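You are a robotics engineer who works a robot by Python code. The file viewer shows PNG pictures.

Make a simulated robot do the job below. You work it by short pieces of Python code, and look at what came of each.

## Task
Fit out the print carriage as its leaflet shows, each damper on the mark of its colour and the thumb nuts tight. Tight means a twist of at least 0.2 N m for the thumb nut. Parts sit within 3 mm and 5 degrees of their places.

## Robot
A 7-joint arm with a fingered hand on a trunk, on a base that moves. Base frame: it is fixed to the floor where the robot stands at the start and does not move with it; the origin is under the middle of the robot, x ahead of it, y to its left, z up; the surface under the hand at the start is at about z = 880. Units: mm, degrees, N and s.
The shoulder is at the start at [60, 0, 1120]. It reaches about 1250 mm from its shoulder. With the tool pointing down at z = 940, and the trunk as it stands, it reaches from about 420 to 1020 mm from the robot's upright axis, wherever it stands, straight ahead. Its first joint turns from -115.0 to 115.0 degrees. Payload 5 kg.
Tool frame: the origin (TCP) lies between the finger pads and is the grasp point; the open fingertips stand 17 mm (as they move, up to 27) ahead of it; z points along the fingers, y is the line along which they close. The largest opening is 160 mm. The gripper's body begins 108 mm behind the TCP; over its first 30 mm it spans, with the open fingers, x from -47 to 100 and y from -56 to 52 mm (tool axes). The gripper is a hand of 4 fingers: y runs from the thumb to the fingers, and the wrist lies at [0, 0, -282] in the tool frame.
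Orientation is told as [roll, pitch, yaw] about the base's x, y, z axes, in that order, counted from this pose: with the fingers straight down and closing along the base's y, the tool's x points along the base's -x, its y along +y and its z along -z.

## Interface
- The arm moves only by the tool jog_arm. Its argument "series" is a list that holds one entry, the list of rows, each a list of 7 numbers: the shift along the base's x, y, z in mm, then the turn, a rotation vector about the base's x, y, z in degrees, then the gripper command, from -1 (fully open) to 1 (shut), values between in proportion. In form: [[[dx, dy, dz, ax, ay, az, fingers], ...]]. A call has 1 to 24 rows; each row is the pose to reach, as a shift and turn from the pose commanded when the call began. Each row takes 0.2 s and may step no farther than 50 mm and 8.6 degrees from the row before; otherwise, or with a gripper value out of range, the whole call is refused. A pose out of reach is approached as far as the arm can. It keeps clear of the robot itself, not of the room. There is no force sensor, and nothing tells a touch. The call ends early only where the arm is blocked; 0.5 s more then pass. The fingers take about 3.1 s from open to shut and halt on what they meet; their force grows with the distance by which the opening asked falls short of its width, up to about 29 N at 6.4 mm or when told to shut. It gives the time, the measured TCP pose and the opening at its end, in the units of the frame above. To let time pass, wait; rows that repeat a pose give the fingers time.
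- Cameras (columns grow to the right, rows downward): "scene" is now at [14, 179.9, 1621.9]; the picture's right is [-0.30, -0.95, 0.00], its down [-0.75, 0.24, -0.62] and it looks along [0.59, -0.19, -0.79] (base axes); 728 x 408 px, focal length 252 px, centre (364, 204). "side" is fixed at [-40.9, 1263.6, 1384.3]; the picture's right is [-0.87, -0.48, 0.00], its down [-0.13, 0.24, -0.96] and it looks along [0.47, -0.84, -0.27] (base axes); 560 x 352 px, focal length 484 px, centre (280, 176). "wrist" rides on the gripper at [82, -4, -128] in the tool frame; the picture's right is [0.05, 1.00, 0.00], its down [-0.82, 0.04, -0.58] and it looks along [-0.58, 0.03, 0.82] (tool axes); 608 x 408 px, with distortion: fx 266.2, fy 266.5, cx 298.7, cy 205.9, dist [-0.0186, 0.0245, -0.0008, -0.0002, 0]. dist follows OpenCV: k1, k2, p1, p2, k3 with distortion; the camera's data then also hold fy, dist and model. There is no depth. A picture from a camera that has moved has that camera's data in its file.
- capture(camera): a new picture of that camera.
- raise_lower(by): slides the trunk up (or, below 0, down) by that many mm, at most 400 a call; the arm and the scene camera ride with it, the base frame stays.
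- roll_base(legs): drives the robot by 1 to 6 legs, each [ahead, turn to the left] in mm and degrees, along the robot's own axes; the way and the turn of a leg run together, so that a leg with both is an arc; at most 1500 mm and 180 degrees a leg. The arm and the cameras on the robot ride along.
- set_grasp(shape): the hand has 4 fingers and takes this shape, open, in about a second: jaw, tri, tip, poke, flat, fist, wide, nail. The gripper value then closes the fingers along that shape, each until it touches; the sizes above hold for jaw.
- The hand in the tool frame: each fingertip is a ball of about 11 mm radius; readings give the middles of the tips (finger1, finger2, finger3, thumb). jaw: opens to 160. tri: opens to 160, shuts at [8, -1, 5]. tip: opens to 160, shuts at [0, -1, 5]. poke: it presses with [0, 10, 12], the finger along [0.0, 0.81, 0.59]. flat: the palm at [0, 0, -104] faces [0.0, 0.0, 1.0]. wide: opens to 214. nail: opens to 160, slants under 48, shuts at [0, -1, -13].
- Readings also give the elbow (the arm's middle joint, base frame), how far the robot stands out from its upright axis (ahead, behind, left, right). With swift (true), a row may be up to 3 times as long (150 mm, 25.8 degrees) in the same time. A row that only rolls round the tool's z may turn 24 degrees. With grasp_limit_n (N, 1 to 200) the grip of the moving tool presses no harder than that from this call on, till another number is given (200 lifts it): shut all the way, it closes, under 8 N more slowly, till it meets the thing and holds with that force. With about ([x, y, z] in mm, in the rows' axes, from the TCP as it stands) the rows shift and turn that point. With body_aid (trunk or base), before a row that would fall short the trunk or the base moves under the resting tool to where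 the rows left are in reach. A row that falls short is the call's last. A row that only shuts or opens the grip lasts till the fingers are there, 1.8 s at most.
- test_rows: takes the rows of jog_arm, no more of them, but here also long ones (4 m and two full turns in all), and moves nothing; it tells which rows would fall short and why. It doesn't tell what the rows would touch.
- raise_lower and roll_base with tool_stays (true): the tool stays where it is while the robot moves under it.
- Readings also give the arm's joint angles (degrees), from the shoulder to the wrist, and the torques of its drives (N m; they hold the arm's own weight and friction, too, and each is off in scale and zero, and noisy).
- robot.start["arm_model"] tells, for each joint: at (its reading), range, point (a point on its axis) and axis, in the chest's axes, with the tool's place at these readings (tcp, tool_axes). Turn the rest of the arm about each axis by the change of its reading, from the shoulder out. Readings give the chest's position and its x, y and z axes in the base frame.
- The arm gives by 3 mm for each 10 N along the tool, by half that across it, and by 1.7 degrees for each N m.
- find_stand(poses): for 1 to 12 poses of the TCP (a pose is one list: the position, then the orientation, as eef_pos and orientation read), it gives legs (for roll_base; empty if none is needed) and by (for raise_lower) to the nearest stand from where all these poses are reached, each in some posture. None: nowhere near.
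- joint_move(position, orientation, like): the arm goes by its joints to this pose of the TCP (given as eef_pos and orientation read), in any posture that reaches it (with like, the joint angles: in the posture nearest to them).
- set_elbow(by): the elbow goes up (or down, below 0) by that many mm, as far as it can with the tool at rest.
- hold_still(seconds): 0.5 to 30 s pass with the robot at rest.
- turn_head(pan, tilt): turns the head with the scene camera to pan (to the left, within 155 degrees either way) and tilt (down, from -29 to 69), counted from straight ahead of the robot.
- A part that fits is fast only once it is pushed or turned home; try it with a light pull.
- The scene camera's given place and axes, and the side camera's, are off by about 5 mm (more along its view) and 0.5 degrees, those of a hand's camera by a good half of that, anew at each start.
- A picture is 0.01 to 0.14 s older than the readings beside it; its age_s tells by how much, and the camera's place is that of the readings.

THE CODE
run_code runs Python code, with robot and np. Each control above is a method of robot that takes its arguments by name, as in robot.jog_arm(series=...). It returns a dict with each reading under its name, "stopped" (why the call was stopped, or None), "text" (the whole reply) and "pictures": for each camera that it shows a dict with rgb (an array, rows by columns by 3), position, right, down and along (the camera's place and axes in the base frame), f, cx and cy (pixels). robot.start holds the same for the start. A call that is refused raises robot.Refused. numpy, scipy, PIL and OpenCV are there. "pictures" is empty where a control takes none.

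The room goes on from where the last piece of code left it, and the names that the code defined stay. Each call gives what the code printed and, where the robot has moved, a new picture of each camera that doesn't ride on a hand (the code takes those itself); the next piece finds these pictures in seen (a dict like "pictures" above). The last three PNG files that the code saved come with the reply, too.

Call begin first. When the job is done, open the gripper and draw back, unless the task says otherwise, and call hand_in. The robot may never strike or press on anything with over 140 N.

Request:
begin()

```text
The code runs in /workdir/runs/start0.
t: 0.0
eef_pos: [637.0, -27.8, 1194.7]
orientation: [0.0, 0.0, 0.0]
gripper_width: 160.0
shape: jaw
fingertips: [[30.6, 90.3, 6.7], [-0.6, 90.1, 6.8], [-29.9, 90.6, 6.9], [0.0, -92.1, 3.8]]
joint angles: [20.4, 11.0, 20.3, 100.7, -4.1, 69.0, -89.0]
joint torques: [-1.71, -23.88, 1.35, -15.78, 0.51, -0.2, -0.37]
elbow: [193.7, -34.6, 1605.4]
trunk travel left (down, up): [-475.0, 515.0]
robot x, y, heading: [3.6, 1.1, -0.1]
stands out: [688.0, 310.0, 350.0, 350.0]
chest position: [0.1, -1.2, 1119.6]
chest axes: [[1.0, 0.0, -0.0001], [0.0, 1.0, 0.0], [0.0001, 0.0, 1.0]]
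head pan, tilt: [-17.5, 51.8]
at 0 s; pictures: scene, side
```

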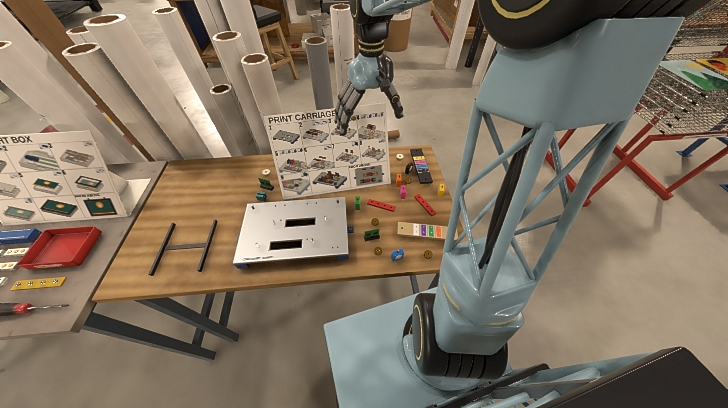

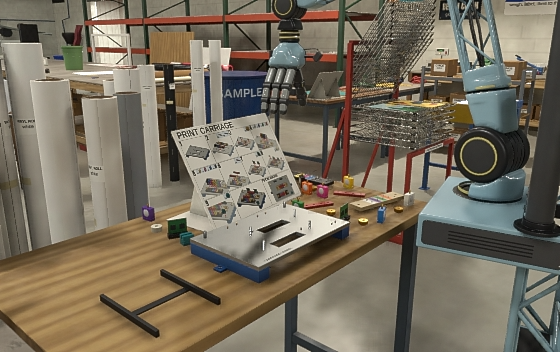

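```python
import numpy as np, cv2, json
from PIL import Image
print({k:(v if k!='pictures' else None) for k,v in robot.start.items() if k!='text'})
r=robot.capture(camera='wrist')
print(r.keys())
p=r['pictures']['wrist']
print({k:v for k,v in p.items() if k!='rgb'})
def save(img,name,s=1):
    im=Image.fromarray(img)
    if s!=1: im=im.resize((int(im.width*s),int(im.height*s)),Image.LANCZOS)
    im.save(name)
save(p['rgb'],'w.png',2)
sc=robot.start['pictures']['scene']['rgb']
save(sc[90:300,130:480],'s.png',4)
```

```text
{'stopped': None, 't': 0.0, 'eef_pos': [637.0, -27.8, 1194.7], 'orientation': [0.0, 0.0, 0.0], 'gripper_width': 160.0, 'shape': 'jaw', 'fingertips': [[30.6, 90.3, 6.7], [-0.6, 90.1, 6.8], [-29.9, 90.6, 6.9], [0.0, -92.1, 3.8]], 'joint angles': [20.4, 11.0, 20.3, 100.7, -4.1, 69.0, -89.0], 'joint torques': [-1.71, -23.88, 1.35, -15.78, 0.51, -0.2, -0.37], 'elbow': [193.7, -34.6, 1605.4], 'trunk travel left (down, up)': [-475.0, 515.0], 'robot x, y, heading': [3.6, 1.1, -0.1], 'stands out': [688.0, 310.0, 350.0, 350.0], 'chest position': [0.1, -1.2, 1119.6], 'chest axes': [[1.0, 0.0, -0.0001], [0.0, 1.0, 0.0], [0.0001, 0.0, 1.0]], 'head pan, tilt': [-17.5, 51.8], 'pictures': None, 'arm_model': {'at': [20.39, 11.05, 20.3, 100.7, -4.05, 68.98, -88.98], 'range': [[-112.0, 112.0], [-18.0, 155.0], [-147.0, 147.0], [2.0, 147.0], [-164.0, 164.0], [-115.0, 115.0], [-172.0, 172.0]], 'point': [[59.9, 0.0, -99.9], [59.9, -0.1, 0.1], [86.8, -10.1, 147.1], [192.0, -33.2, 482.3], [345.2, -33.5, 469.6], [637.6, -28.2, 357.2], [637.6, -28.2, 287.2]], 'axis': [[0.0001, 0.0, -1.0], [0.3484, 0.9373, 0.0001], [0.1795, -0.0668, 0.9815], [0.0076, 0.9978, 0.0665], [0.9333, 0.0168, -0.3588], [-0.0178, 0.9998, 0.0005], [0.0, 0.0005, -1.0]], 'slides': [False, False, False, False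, False, False, False], 'tcp': [637.6, -28.1, 75.4], 'tool_axes': [[-1.0, -0.0001, 0.0], [-0.0001, 1.0, 0.0005], [0.0, 0.0005, -1.0]]}}
dict_keys(['stopped', 'text', 'taken', 'pictures'])
{'position': array([ 556.2,  -31.3, 1321.7]), 'right': array([-5.130e-02,  9.987e-01,  4.000e-04]), 'down': array([0.8164, 0.0416, 0.576 ]), 'along': array([ 0.5753,  0.0299, -0.8174]), 'f': 266.2, 'cx': 298.7, 'cy': 205.9, 'fy': 266.5, 'dist': array([-0.0186,  0.0245, -0.0008, -0.0002,  0.    ]), 'model': 'radial', 'age_s': 0.04}
at 0 s; pictures: w.png, s.png
```

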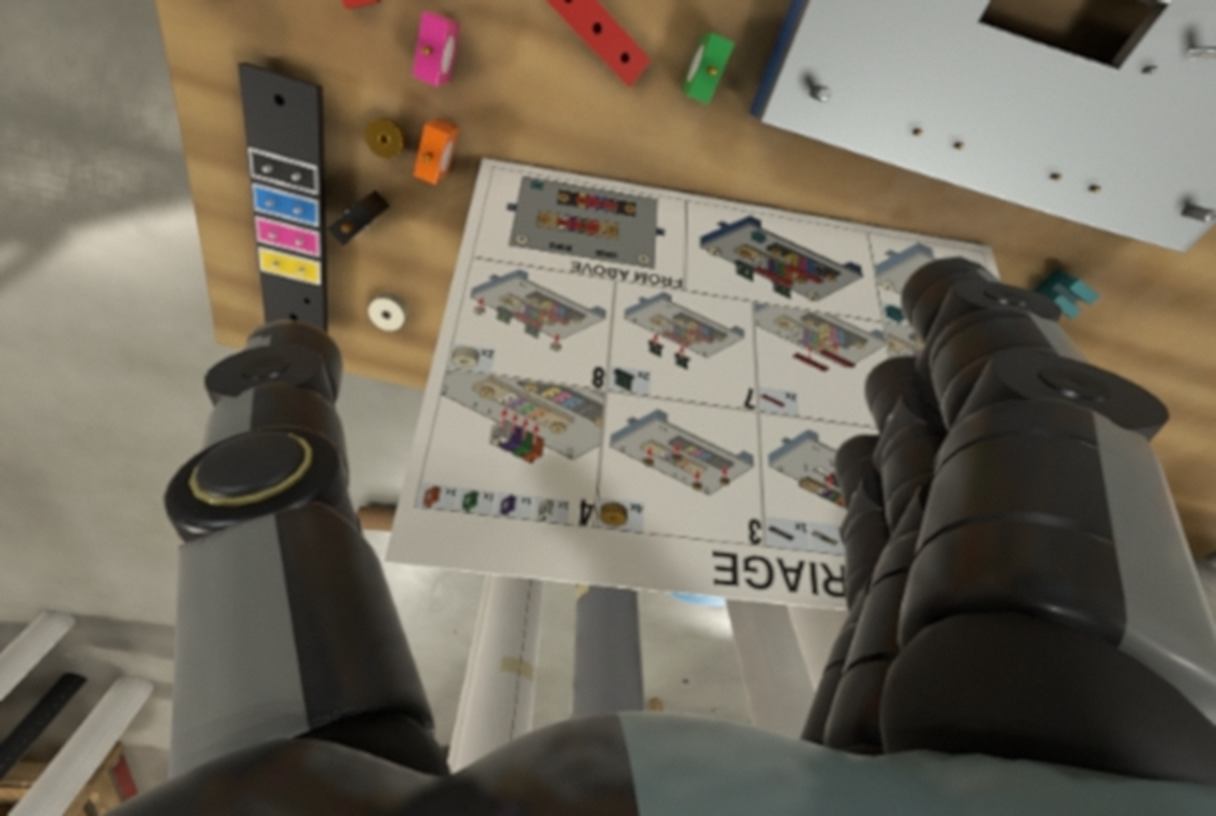

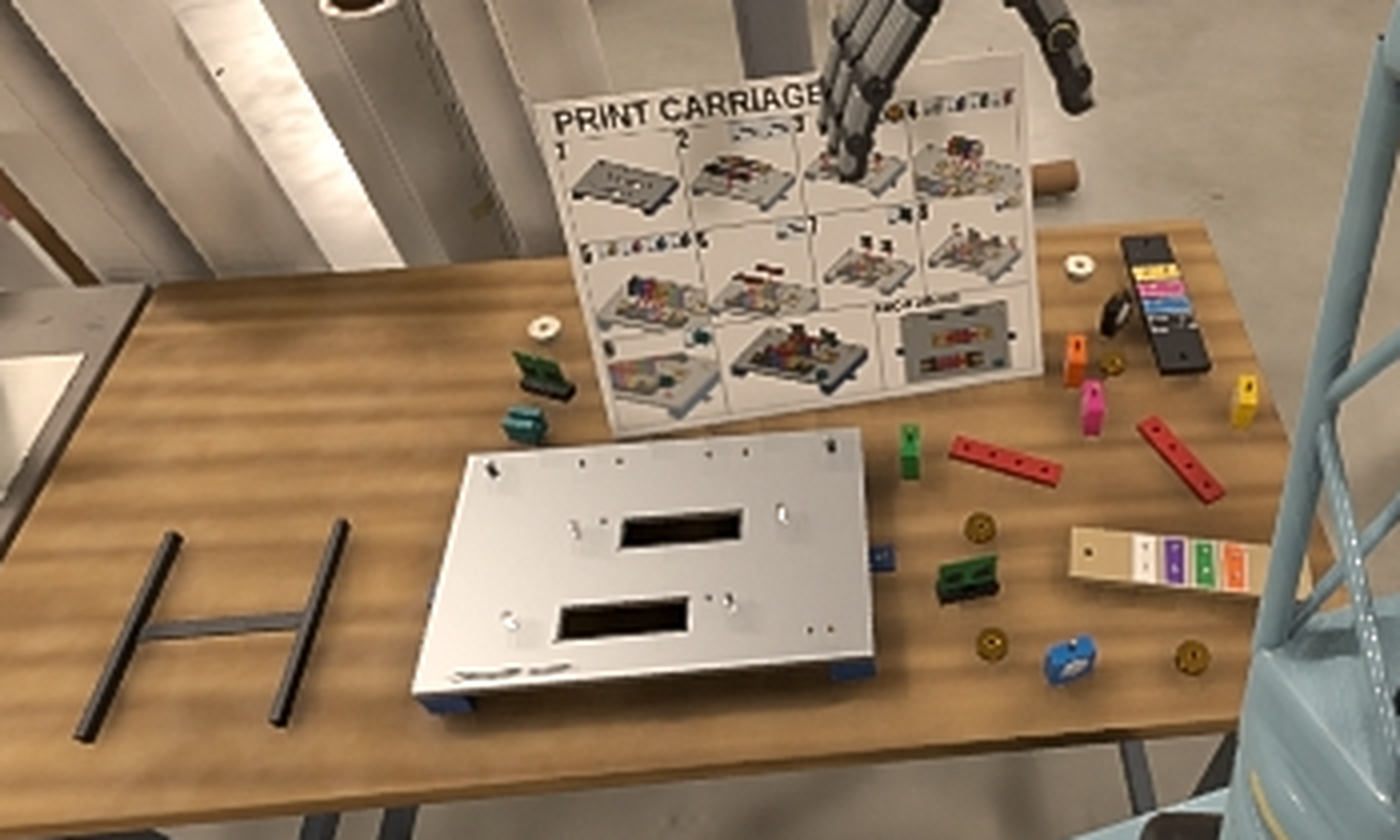

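```python
helpers = r'''
import numpy as np, cv2, json, pickle, time
from PIL import Image, ImageDraw
from scipy.spatial.transform import Rotation as Rot
np.set_printoptions(precision=1,suppress=True,linewidth=160)
R0=np.diag([-1.,1,-1])
def o2R(o): return Rot.from_euler('xyz',o,degrees=True).as_matrix()@R0
def R2o(R): return Rot.from_matrix(R@R0.T).as_euler('xyz',degrees=True)
def save(img,name,s=1):
    im=Image.fromarray(np.ascontiguousarray(img))
    if s!=1: im=im.resize((int(im.width*s),int(im.height*s)),Image.BICUBIC)
    im.save(name)
def camK(p):
    return np.array([[p['f'],0,p['cx']],[0,p.get('fy',p['f']),p['cy']],[0,0,1.]]), np.array(p.get('dist',np.zeros(5)),float)
def camR(p): return np.array([p['right'],p['down'],p['along']],float).T
def ray(p,uv):
    K,d=camK(p)
    n=cv2.undistortPoints(np.array(uv,float).reshape(-1,1,2),K,d).reshape(-1,2)
    v=np.c_[n,np.ones(len(n))]@camR(p).T
    v/=np.linalg.norm(v,axis=1)[:,None]
    return v[0] if np.ndim(uv)==1 else v
def onz(p,uv,z):
    v=ray(p,uv); c=np.array(p['position'],float)
    return c+v*((z-c[2])/v[...,2:3])
def proj(p,X):
    K,d=camK(p); X=np.array(X,float)
    Xc=(X.reshape(-1,3)-p['position'])@camR(p)
    x=Xc[:,0]/Xc[:,2]; y=Xc[:,1]/Xc[:,2]; r2=x*x+y*y
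    f=1+d[0]*r2+d[1]*r2*r2+d[4]*r2**3
    u=K[0,0]*(x*f+2*d[2]*x*y+d[3]*(r2+2*x*x))+K[0,2]
    v=K[1,1]*(y*f+d[2]*(r2+2*y*y)+2*d[3]*x*y)+K[1,2]
    o=np.c_[u,v]; o[Xc[:,2]<=0]=-1e4
    return o[0] if X.ndim==1 else o
def tri(obs):
    A=np.zeros((3,3));b=np.zeros(3)
    for p,uv in obs:
        v=ray(p,uv);M=np.eye(3)-np.outer(v,v);A+=M;b+=M@p['position']
    X=np.linalg.solve(A,b)
    return X,[float(np.round(np.linalg.norm(proj(p,X)-uv),1)) for p,uv in obs]
def warp_plane(p,O,ex,ey,w,h,s):
    # picture of a plane: O top-left, ex right, ey down, w,h mm, s px/mm
    u,v=np.meshgrid((np.arange(int(w*s))+.5)/s,(np.arange(int(h*s))+.5)/s)
    X=np.array(O,float)+u[...,None]*np.array(ex,float)+v[...,None]*np.array(ey,float)
    m=proj(p,X.reshape(-1,3)).reshape(u.shape+(2,)).astype(np.float32)
    return cv2.remap(p['rgb'],m[...,0],m[...,1],cv2.INTER_CUBIC)
'''
open('h1.py','w').write(helpers); exec(helpers)
S0=robot.start['pictures']['scene']; W0=p; D0=robot.start['pictures']['side']
def sz(u,v): return np.array([130+(u+.5)/4-.5,90+(v+.5)/4-.5])
def wz(u,v): return np.array([(u+.5)/2-.5,(v+.5)/2-.5])
print('TR',tri([(S0,sz(1025,55)),(W0,wz(387,562)),(D0,[265,112])]))
print('BR',tri([(S0,sz(1042,374)),(W0,wz(483,158))]))
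print('BL',tri([(S0,sz(612,437)),(W0,wz(990,246))]))
print('TL',tri([(S0,sz(534,104)),(D0,[170,131])]))
print('plate far right',tri([(S0,sz(860,429)),(W0,wz(763,120))]))
print('plate far left',tri([(S0,sz(469,455)),(W0,wz(1185,250)),(D0,[190,239])]))
print('plate near left',tri([(S0,sz(413,692)),(D0,[259,268])]))
print('white',tri([(S0,sz(1079,265)),(W0,wz(386,314))]))
```

```text
TR (array([ 788.4, -137.2, 1141.3]), [2.4, 7.5, 1.7])
BR (array([ 631.6, -117.4,  892.5]), [1.4, 3.9])
BL (array([676.7, 291.1, 893.7]), [0.3, 0.7])
TL (array([ 844.3,  276.8, 1140.3]), [1.0, 1.2])
plate far right (array([592.4,  75.4, 925.5]), [1.3, 3.7])
plate far left (array([672.7, 416.6, 916.4]), [1.6, 4.9, 1.9])
plate near left (array([453.9, 460.5, 909.9]), [0.5, 0.8])
white (array([ 756.8, -207.2,  903.9]), [1.3, 3.5])
at 0 s; pictures: none, as the robot has not moved
```

```python
h2=r'''
class St: pass
if 'S' not in globals():
    S=St(); S.pos=np.array(robot.start['eef_pos'],float); S.R=o2R(robot.start['orientation']); S.g=-1.; S.last=robot.start
def sync(r):
    S.pos=np.array(r['eef_pos'],float); S.R=o2R(r['orientation']); S.last=r
def rep(r=None,tag=''):
    r=r or S.last
    print(tag,'t',r['t'],'pos',r['eef_pos'],'ori',r['orientation'],'w',r['gripper_width'],'stop',r['stopped'],'q',r['joint angles'])
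def mkrows(wps,p0,Ra,g0,step=40.,astep=7.5):
    out=[]
    for (p1,R1,g1) in wps:
        p1=np.array(p1,float)
        rv=Rot.from_matrix(R1@Ra.T).as_rotvec()
        n=int(max(1,np.ceil(np.linalg.norm(p1-p0)/step-1e-6),np.ceil(np.degrees(np.linalg.norm(rv))/astep-1e-6)))
        for i in range(1,n+1):
            out.append((p0+(p1-p0)*i/n,Rot.from_rotvec(rv*i/n).as_matrix()@Ra,g1))
        p0,Ra=p1,R1
    return out
def torows(ch):
    return [[float(x) for x in np.r_[p-S.pos,np.degrees(Rot.from_matrix(R@S.R.T).as_rotvec()),g]] for p,R,g in ch]
def runrows(L,**kw):
    r=None
    for i in range(0,len(L),24):
        ch=L[i:i+24]
        r=robot.jog_arm(series=[torows(ch)],**kw)
        S.last=r; S.g=ch[-1][2]
        if r['stopped']:
            print('STOPPED',r['stopped']); sync(r); return r
        S.pos,S.R=ch[-1][0].copy(),ch[-1][1].copy()
    return r
def asR(o):
    if o is None: return S.R
    o=np.array(o,float)
    return o if o.ndim==2 else o2R(o)
def go(pos=None,o=None,g=None,step=40.,astep=7.5,**kw):
    pos=S.pos if pos is None else np.array(pos,float)
    return runrows(mkrows([(pos,asR(o),S.g if g is None else g)],S.pos,S.R,S.g,step,astep),**kw)
def path(wps,step=40.,astep=7.5,**kw):
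    W=[(w[0],asR(w[1]),w[2] if len(w)>2 else S.g) for w in wps]
    return runrows(mkrows(W,S.pos,S.R,S.g,step,astep),**kw)
def rel(d,**kw): return go(S.pos+np.array(d,float),**kw)
def test(wps):
    L=[(np.array(w[0],float),asR(w[1]),S.g) for w in wps]
    r=robot.test_rows(series=[torows(L)]); return r['text']
PICS=globals().get('PICS',{})
def cap(name=None,cam='wrist'):
    p=robot.capture(camera=cam)['pictures'][cam]
    p['eef']=np.array(S.last['eef_pos']);p['ori']=np.array(S.last['orientation']);p['tips']=S.last['fingertips']
    if name: PICS[name]=p
    return p
def shape(s):
    r=robot.set_grasp(shape=s); S.last=r; S.g=-1.; return r
'''
open('h2.py','w').write(h2); exec(h2)
LB=np.array([676.7,291.1,892]); RB=np.array([631.6,-117.4,892]); LT=np.array([840,274,1140.5])
Lex=(RB-LB)/np.linalg.norm(RB-LB); Ley=(LB-LT); Ley-=Lex*(Ley@Lex); Lh=np.linalg.norm(Ley); Ley/=Lh
Ln=np.cross(Ley,Lex); print(Lex*100,Ley*100,Ln*100,Lh,np.linalg.norm(RB-LB))
def leafpose(u,v,d=45,o=(0,-40,-6)):
    R=o2R(o); P=LT+Lex*u+Ley*v
    return P+Ln*d,R
print(test([leafpose(205,60,60),leafpose(60,60,60),leafpose(350,60,60),leafpose(350,200,60),leafpose(60,200,60)]))
print([leafpose(205,60,60)[0],leafpose(60,200,60)[0]])
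```

```text
[-11.  -99.4   0. ] [-54.8   6.  -83.4] [-82.9   9.2  55.1] 297.84341091602255 410.98206773532104
every row is in reach
fingertips at the last pose, as now bent (base frame): [[666.0, 323.0, 983.0], [689.0, 321.0, 1002.0], [711.0, 318.0, 1021.0], [668.0, 140.0, 1004.0]]
[array([ 734.9,   79.4, 1123.5]), array([ 674.1,  232. , 1006.7])]
at 0 s; pictures: scene, side
```

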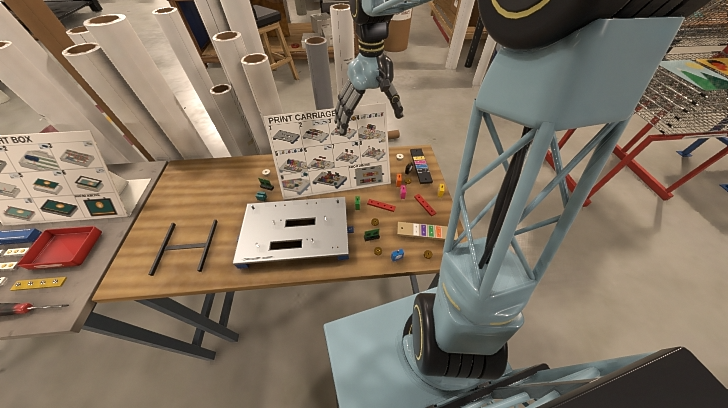

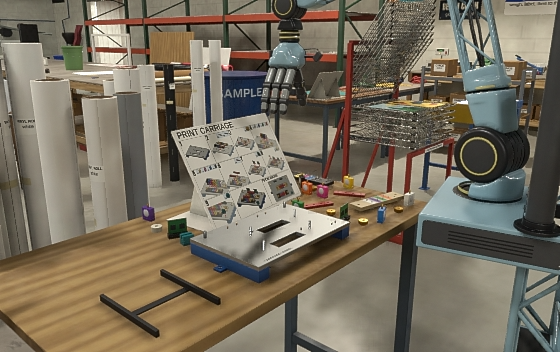

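```python
shape('wide')
P,R=leafpose(205,110,70,o=(0,-45,-6))
print(P)
r=path([([620,80,1180],[0,-45,-6]),(P,R)]); rep()
p=cap('L0')
save(p['rgb'][::-1,::-1],'w.png',2)
save(warp_plane(p,LT,Lex,Ley,411,298,3.5),'leaf.png')
```

```text
[ 699.2   83.3 1087.3]
 t 4.0 pos [700.4, 84.6, 1086.4] ori [-0.1, -44.9, -5.9] w 213.8 stop None q [30.7, 12.8, 48.3, 130.2, -98.7, 23.2, 19.0]
at 4 s; pictures: scene, side, w.png, leaf.png
```

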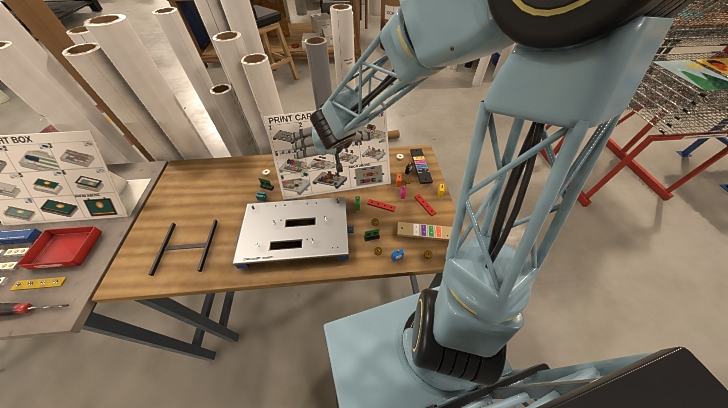

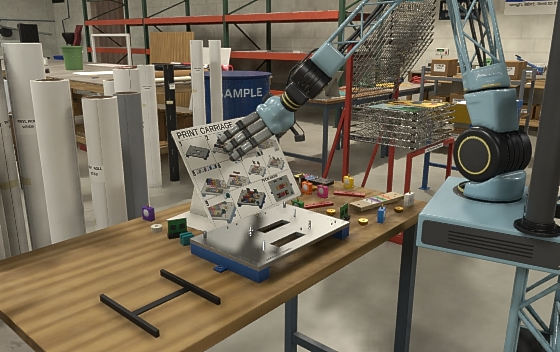

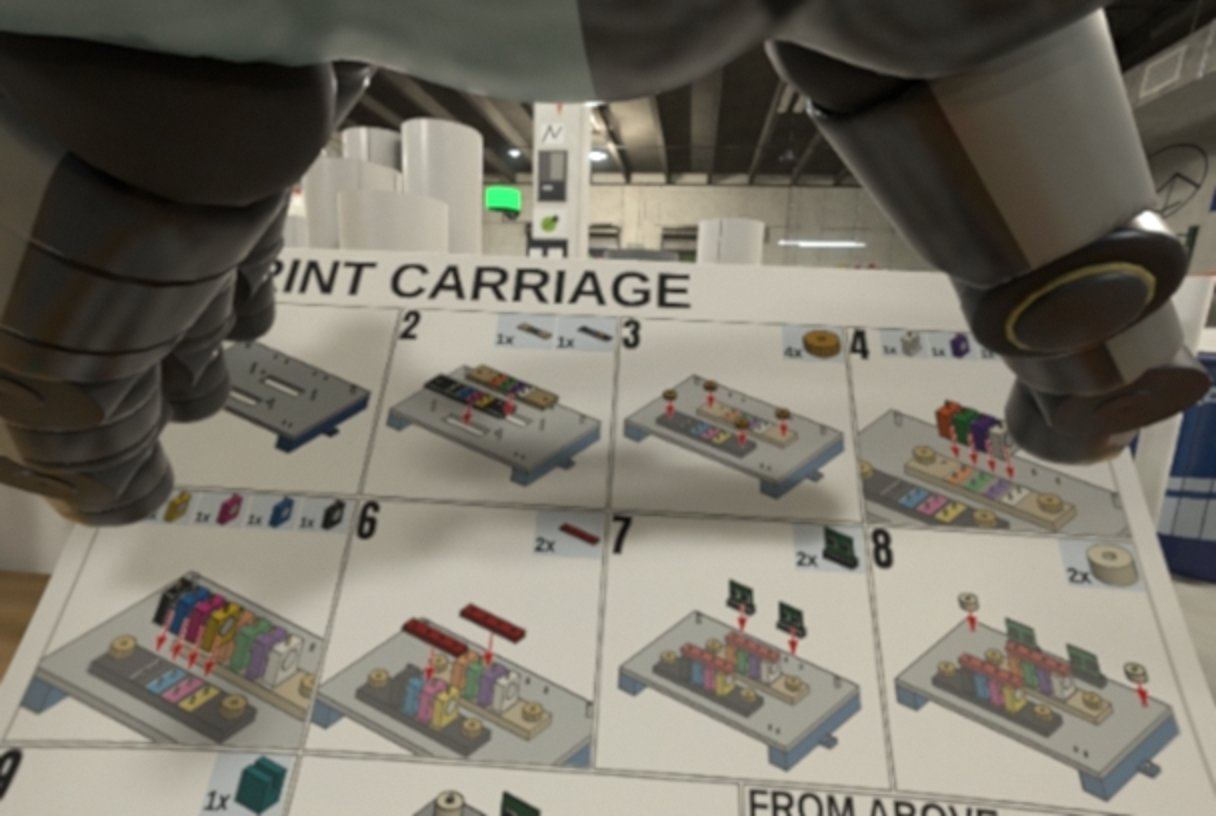

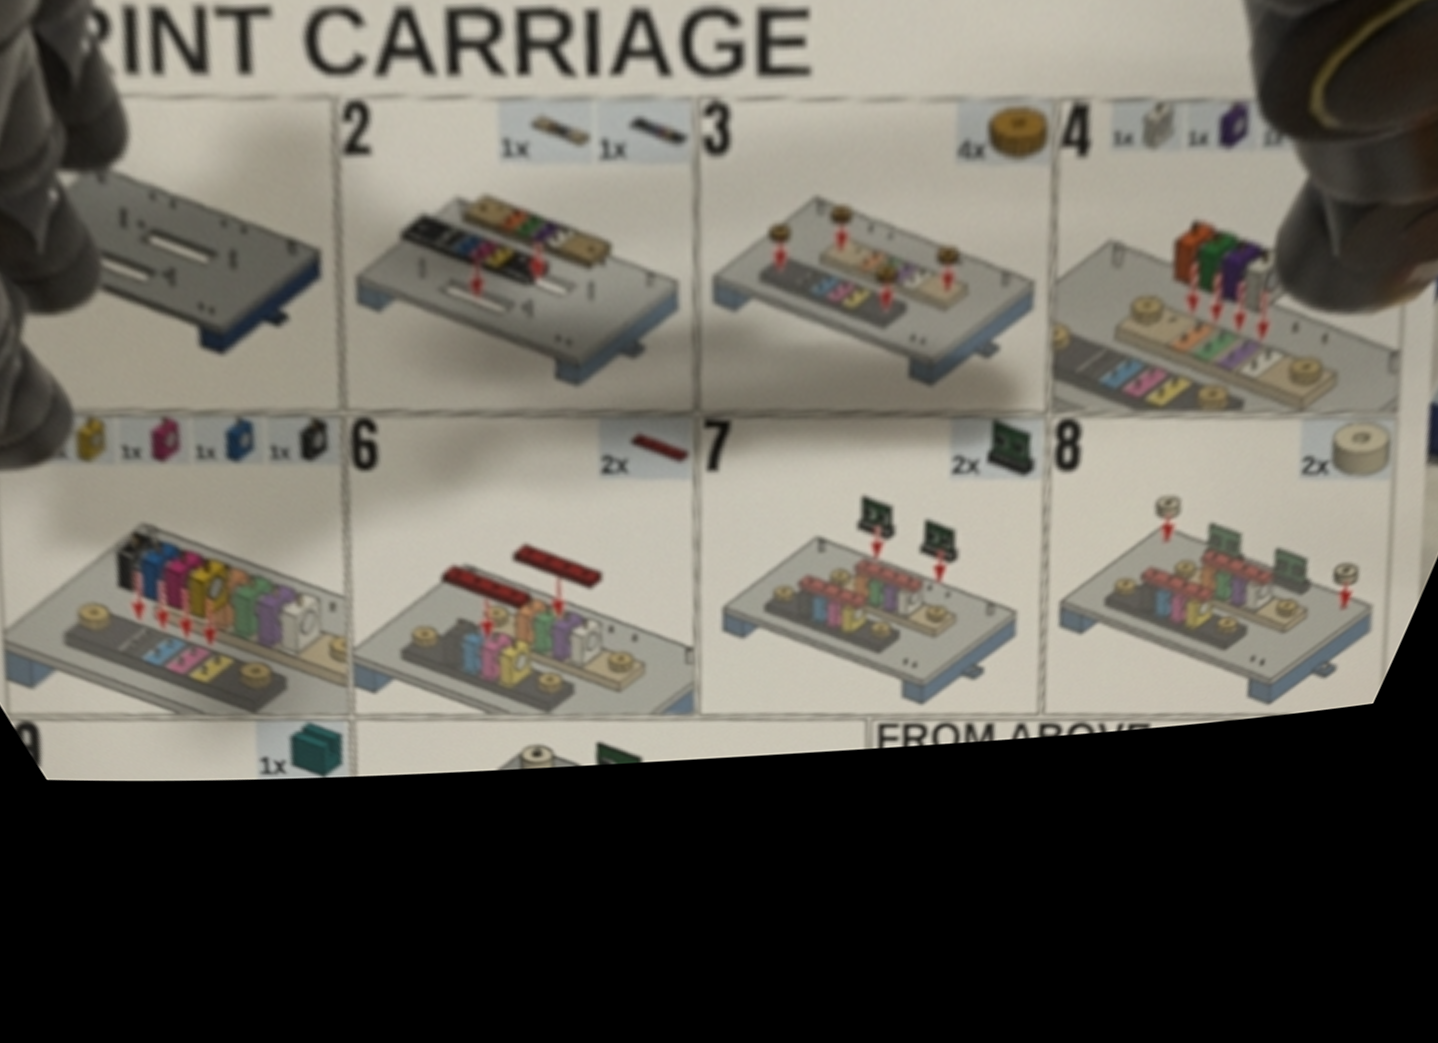

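```python
def lv(u,v,name):
    P,R=leafpose(u,v,38,o=(0,-48,-6)); go(P,R); p=cap(name); return p
out=[]
for i,(u,v) in enumerate([(300,35),(105,35),(105,120),(300,120),(320,200),(190,200),(80,200)]):
    lv(u,v,'L%d'%(i+1)); rep()
def cell(name,u0,v0,w,h,s): return warp_plane(PICS[name],LT+Lex*u0+Ley*v0,Lex,Ley,w,h,s)
save(np.vstack([cell('L2',0,25,205,95,7),cell('L1',200,25,205,95,7)]),'a.png')
save(np.vstack([cell('L3',0,115,205,95,7),cell('L4',200,115,205,95,7)]),'b.png')
save(np.vstack([np.hstack([cell('L7',0,200,100,98,7),cell('L6',100,200,150,98,7)[:,:735]]),np.hstack([cell('L6',205,200,45,98,7),cell('L5',250,200,160,98,7)])]),'c.png')
```

```text
t 5.3 pos [756.1, -18.1, 1133.9] ori [0.0, -47.7, -5.9] w 213.8 stop None q [39.1, 12.4, 43.7, 123.6, -94.4, 13.0, 4.7]
 t 6.8 pos [777.9, 176.4, 1132.9] ori [-0.1, -47.7, -6.0] w 213.8 stop None q [19.7, 21.2, 48.9, 115.8, -88.7, 35.3, 9.3]
 t 7.9 pos [731.5, 180.5, 1060.6] ori [0.0, -48.1, -5.9] w 213.8 stop None q [17.4, 23.5, 48.1, 124.8, -104.7, 38.0, 28.1]
 t 9.4 pos [711.5, -15.1, 1061.0] ori [0.0, -47.9, -5.8] w 213.8 stop None q [42.2, 16.1, 47.5, 133.3, -131.2, 20.4, 40.8]
 t 10.4 pos [661.6, -29.1, 993.3] ori [0.0, -48.1, -5.9] w 213.8 stop None q [48.1, 23.7, 52.3, 141.6, -145.2, 32.3, 50.3]
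 t 11.7 pos [679.1, 99.3, 993.6] ori [-0.2, -48.1, -6.0] w 213.8 stop None q [28.2, 26.6, 51.0, 136.9, -125.4, 41.2, 44.2]
 t 12.7 pos [690.5, 208.9, 994.0] ori [-0.2, -48.1, -6.0] w 213.8 stop None q [14.9, 31.8, 51.6, 130.0, -113.7, 49.5, 39.7]
at 13 s; pictures: scene, side, a.png, b.png, c.png
```

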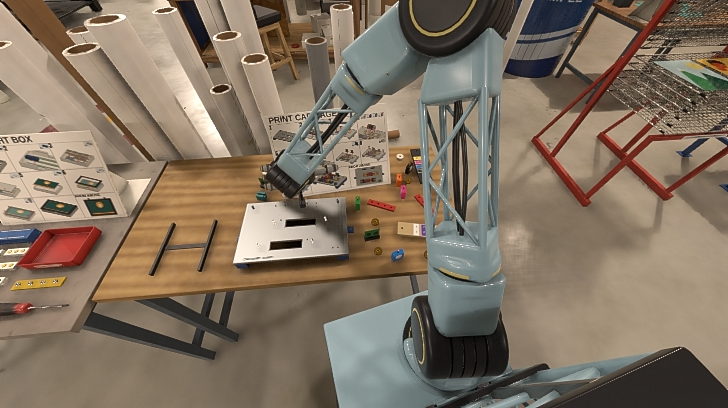

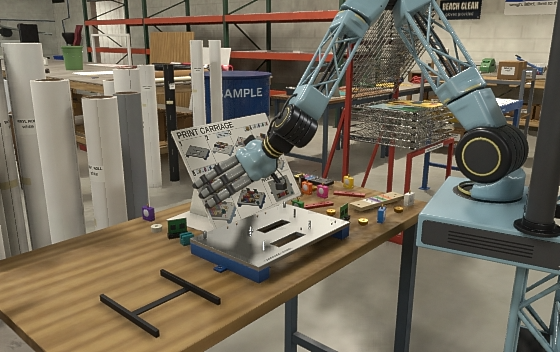

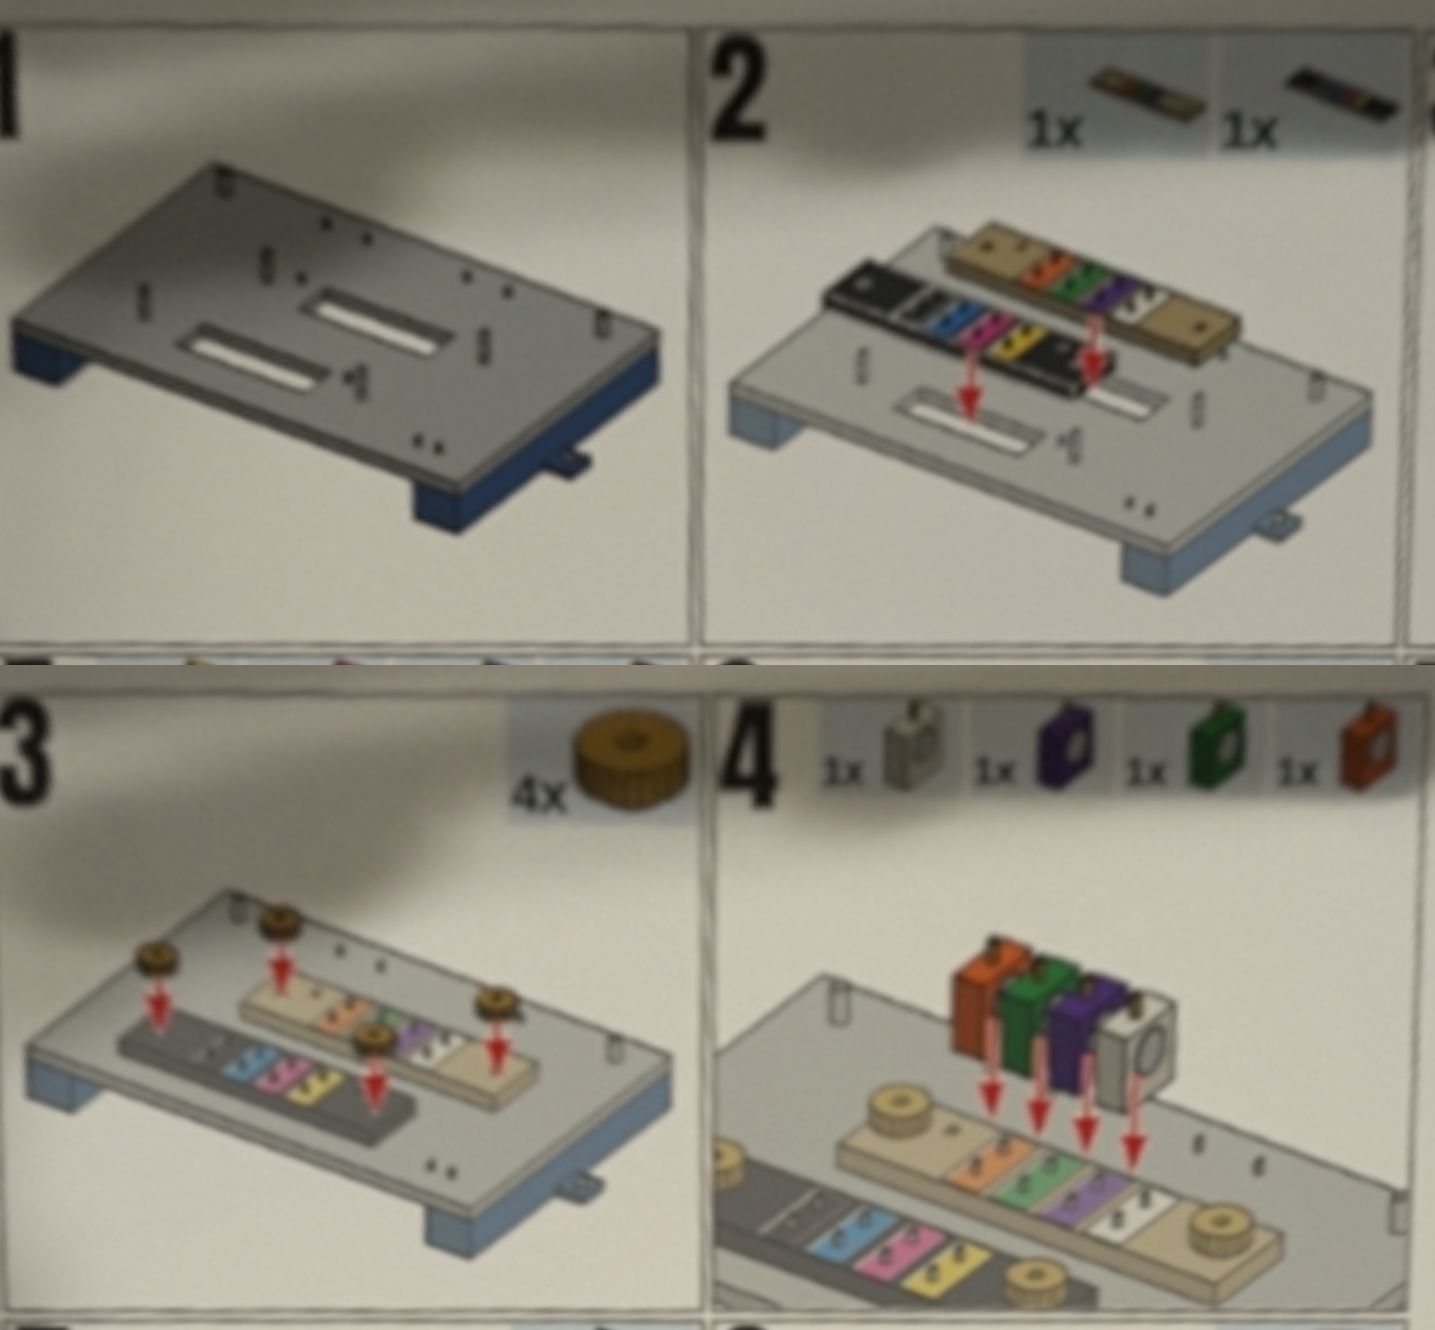

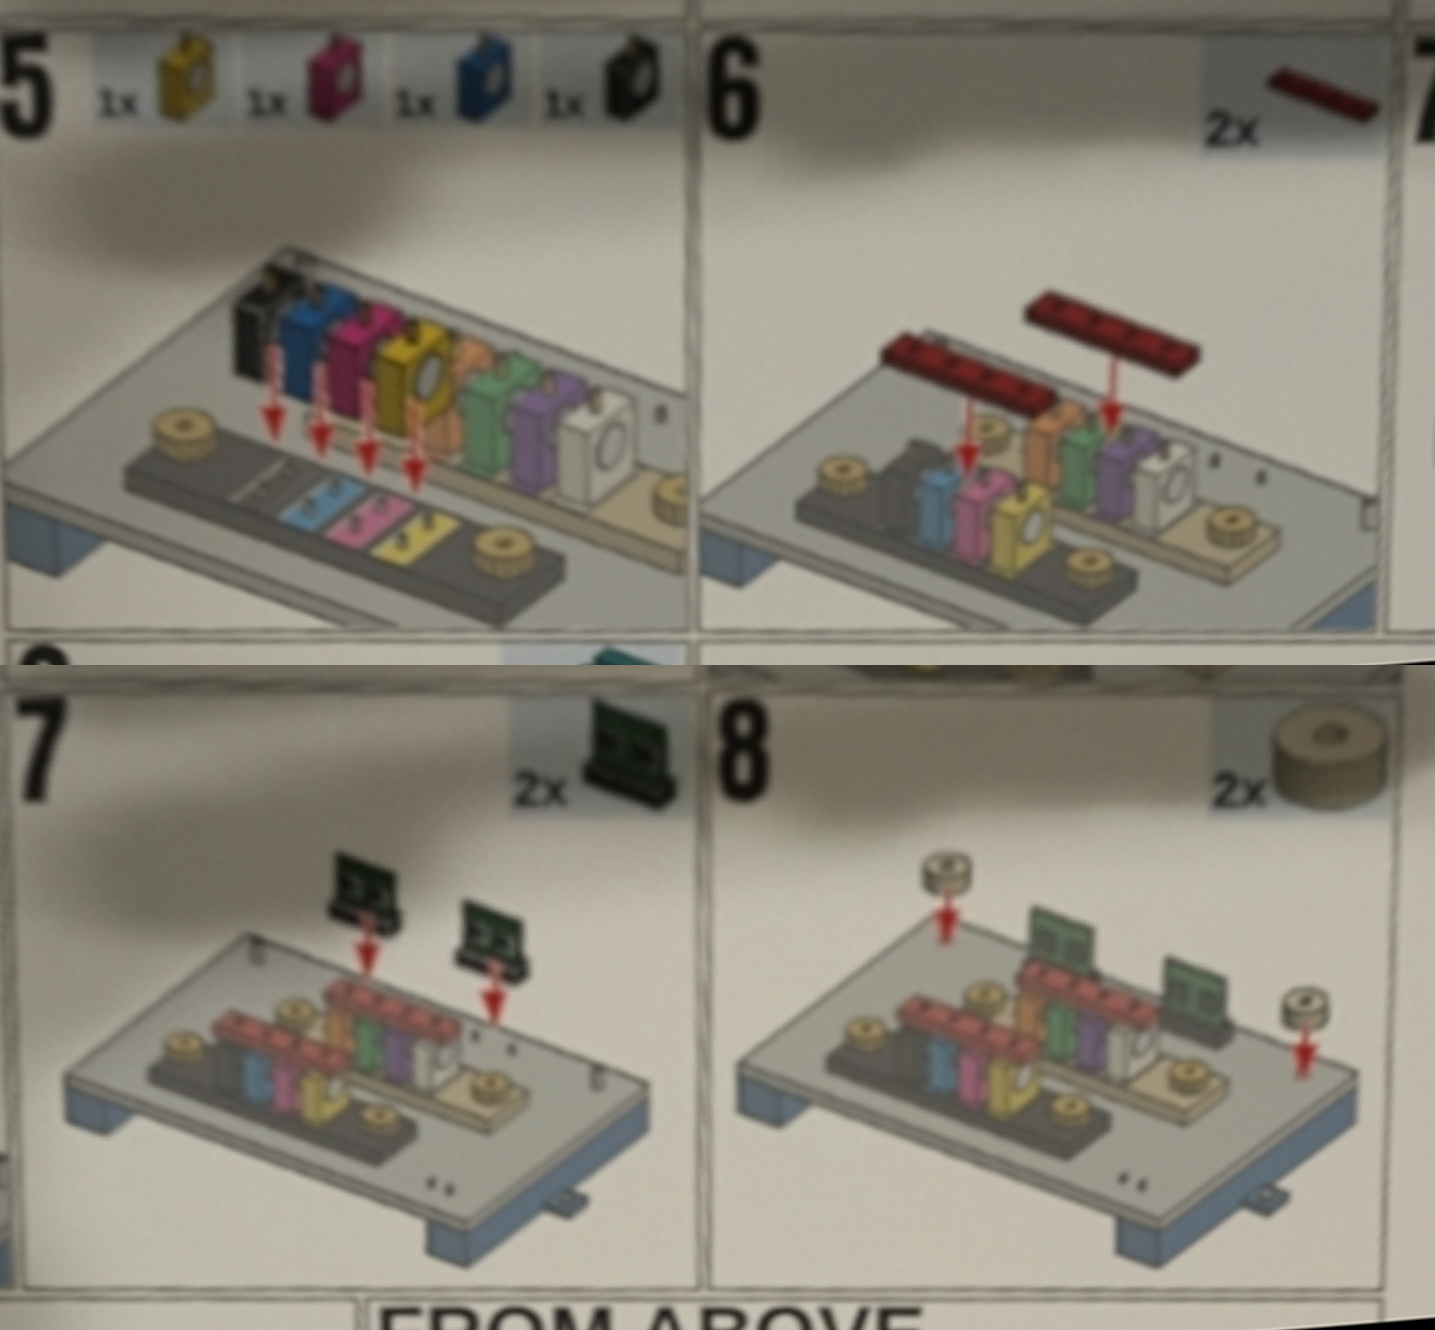

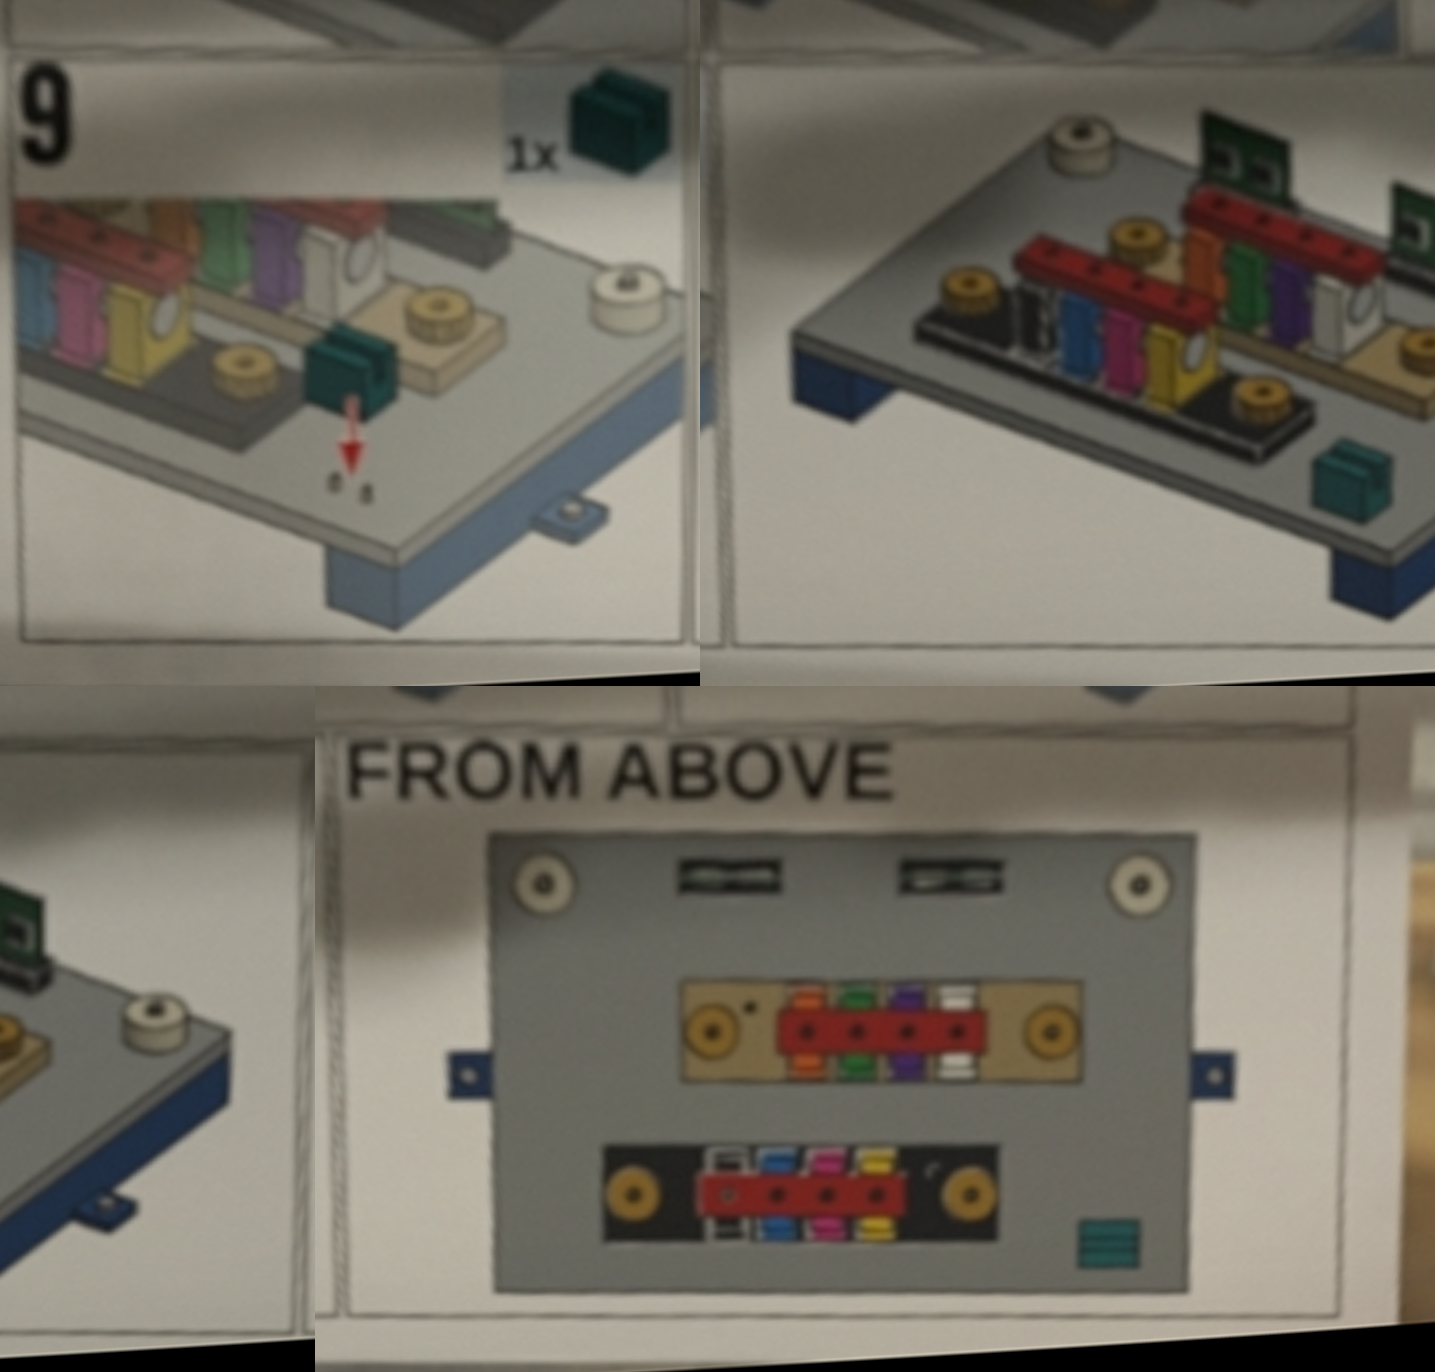

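```python
CAMP=np.array([82,-4,-128.])
def campose(c,o):
    R=o2R(o); return np.array(c,float)-R@CAMP,R
go([600,200,1100],[0,-20,0]); rep()
views=[([520,260,1230],[0,20,-10]),([500,-50,1230],[0,20,0]),([560,-250,1230],[0,15,0])]
for c,o in views: print(campose(c,o)[0])
print(test([campose(c,o) for c,o in views]))
for i,(c,o) in enumerate(views):
    go(*campose(c,o)); rep(); p=cap('V%d'%i); save(p['rgb'][::-1,::-1],'v%d.png'%i,2.3)
```

```text
t 14.1 pos [601.6, 200.1, 1098.9] ori [0.2, -20.3, 0.0] w 213.8 stop None q [42.8, 19.6, 77.6, 121.7, -44.6, 44.1, -28.6]
[ 553.5  258.2 1081.7]
[ 533.3  -46.  1081.7]
[ 606.1 -246.  1085.1]
every row is in reach
fingertips at the last pose, as now bent (base frame): [[581.0, -127.0, 1105.0], [610.0, -127.0, 1097.0], [639.0, -127.0, 1090.0], [611.0, -366.0, 1101.0]]
 t 15.8 pos [555.9, 258.2, 1081.6] ori [0.0, 19.8, -9.8] w 213.8 stop None q [25.8, 41.5, 70.4, 101.3, -23.4, 77.4, -28.7]
 t 17.8 pos [534.3, -47.1, 1081.9] ori [-0.1, 19.9, -0.2] w 213.8 stop None q [61.5, 39.1, 78.0, 111.0, -31.3, 83.5, -59.6]
 t 19.4 pos [609.4, -248.1, 1087.6] ori [0.4, 15.3, -0.2] w 213.8 stop None q [67.6, 46.0, 72.3, 95.0, -41.6, 88.7, -77.0]
at 19 s; pictures: scene, side, v0.png, v1.png, v2.png
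```

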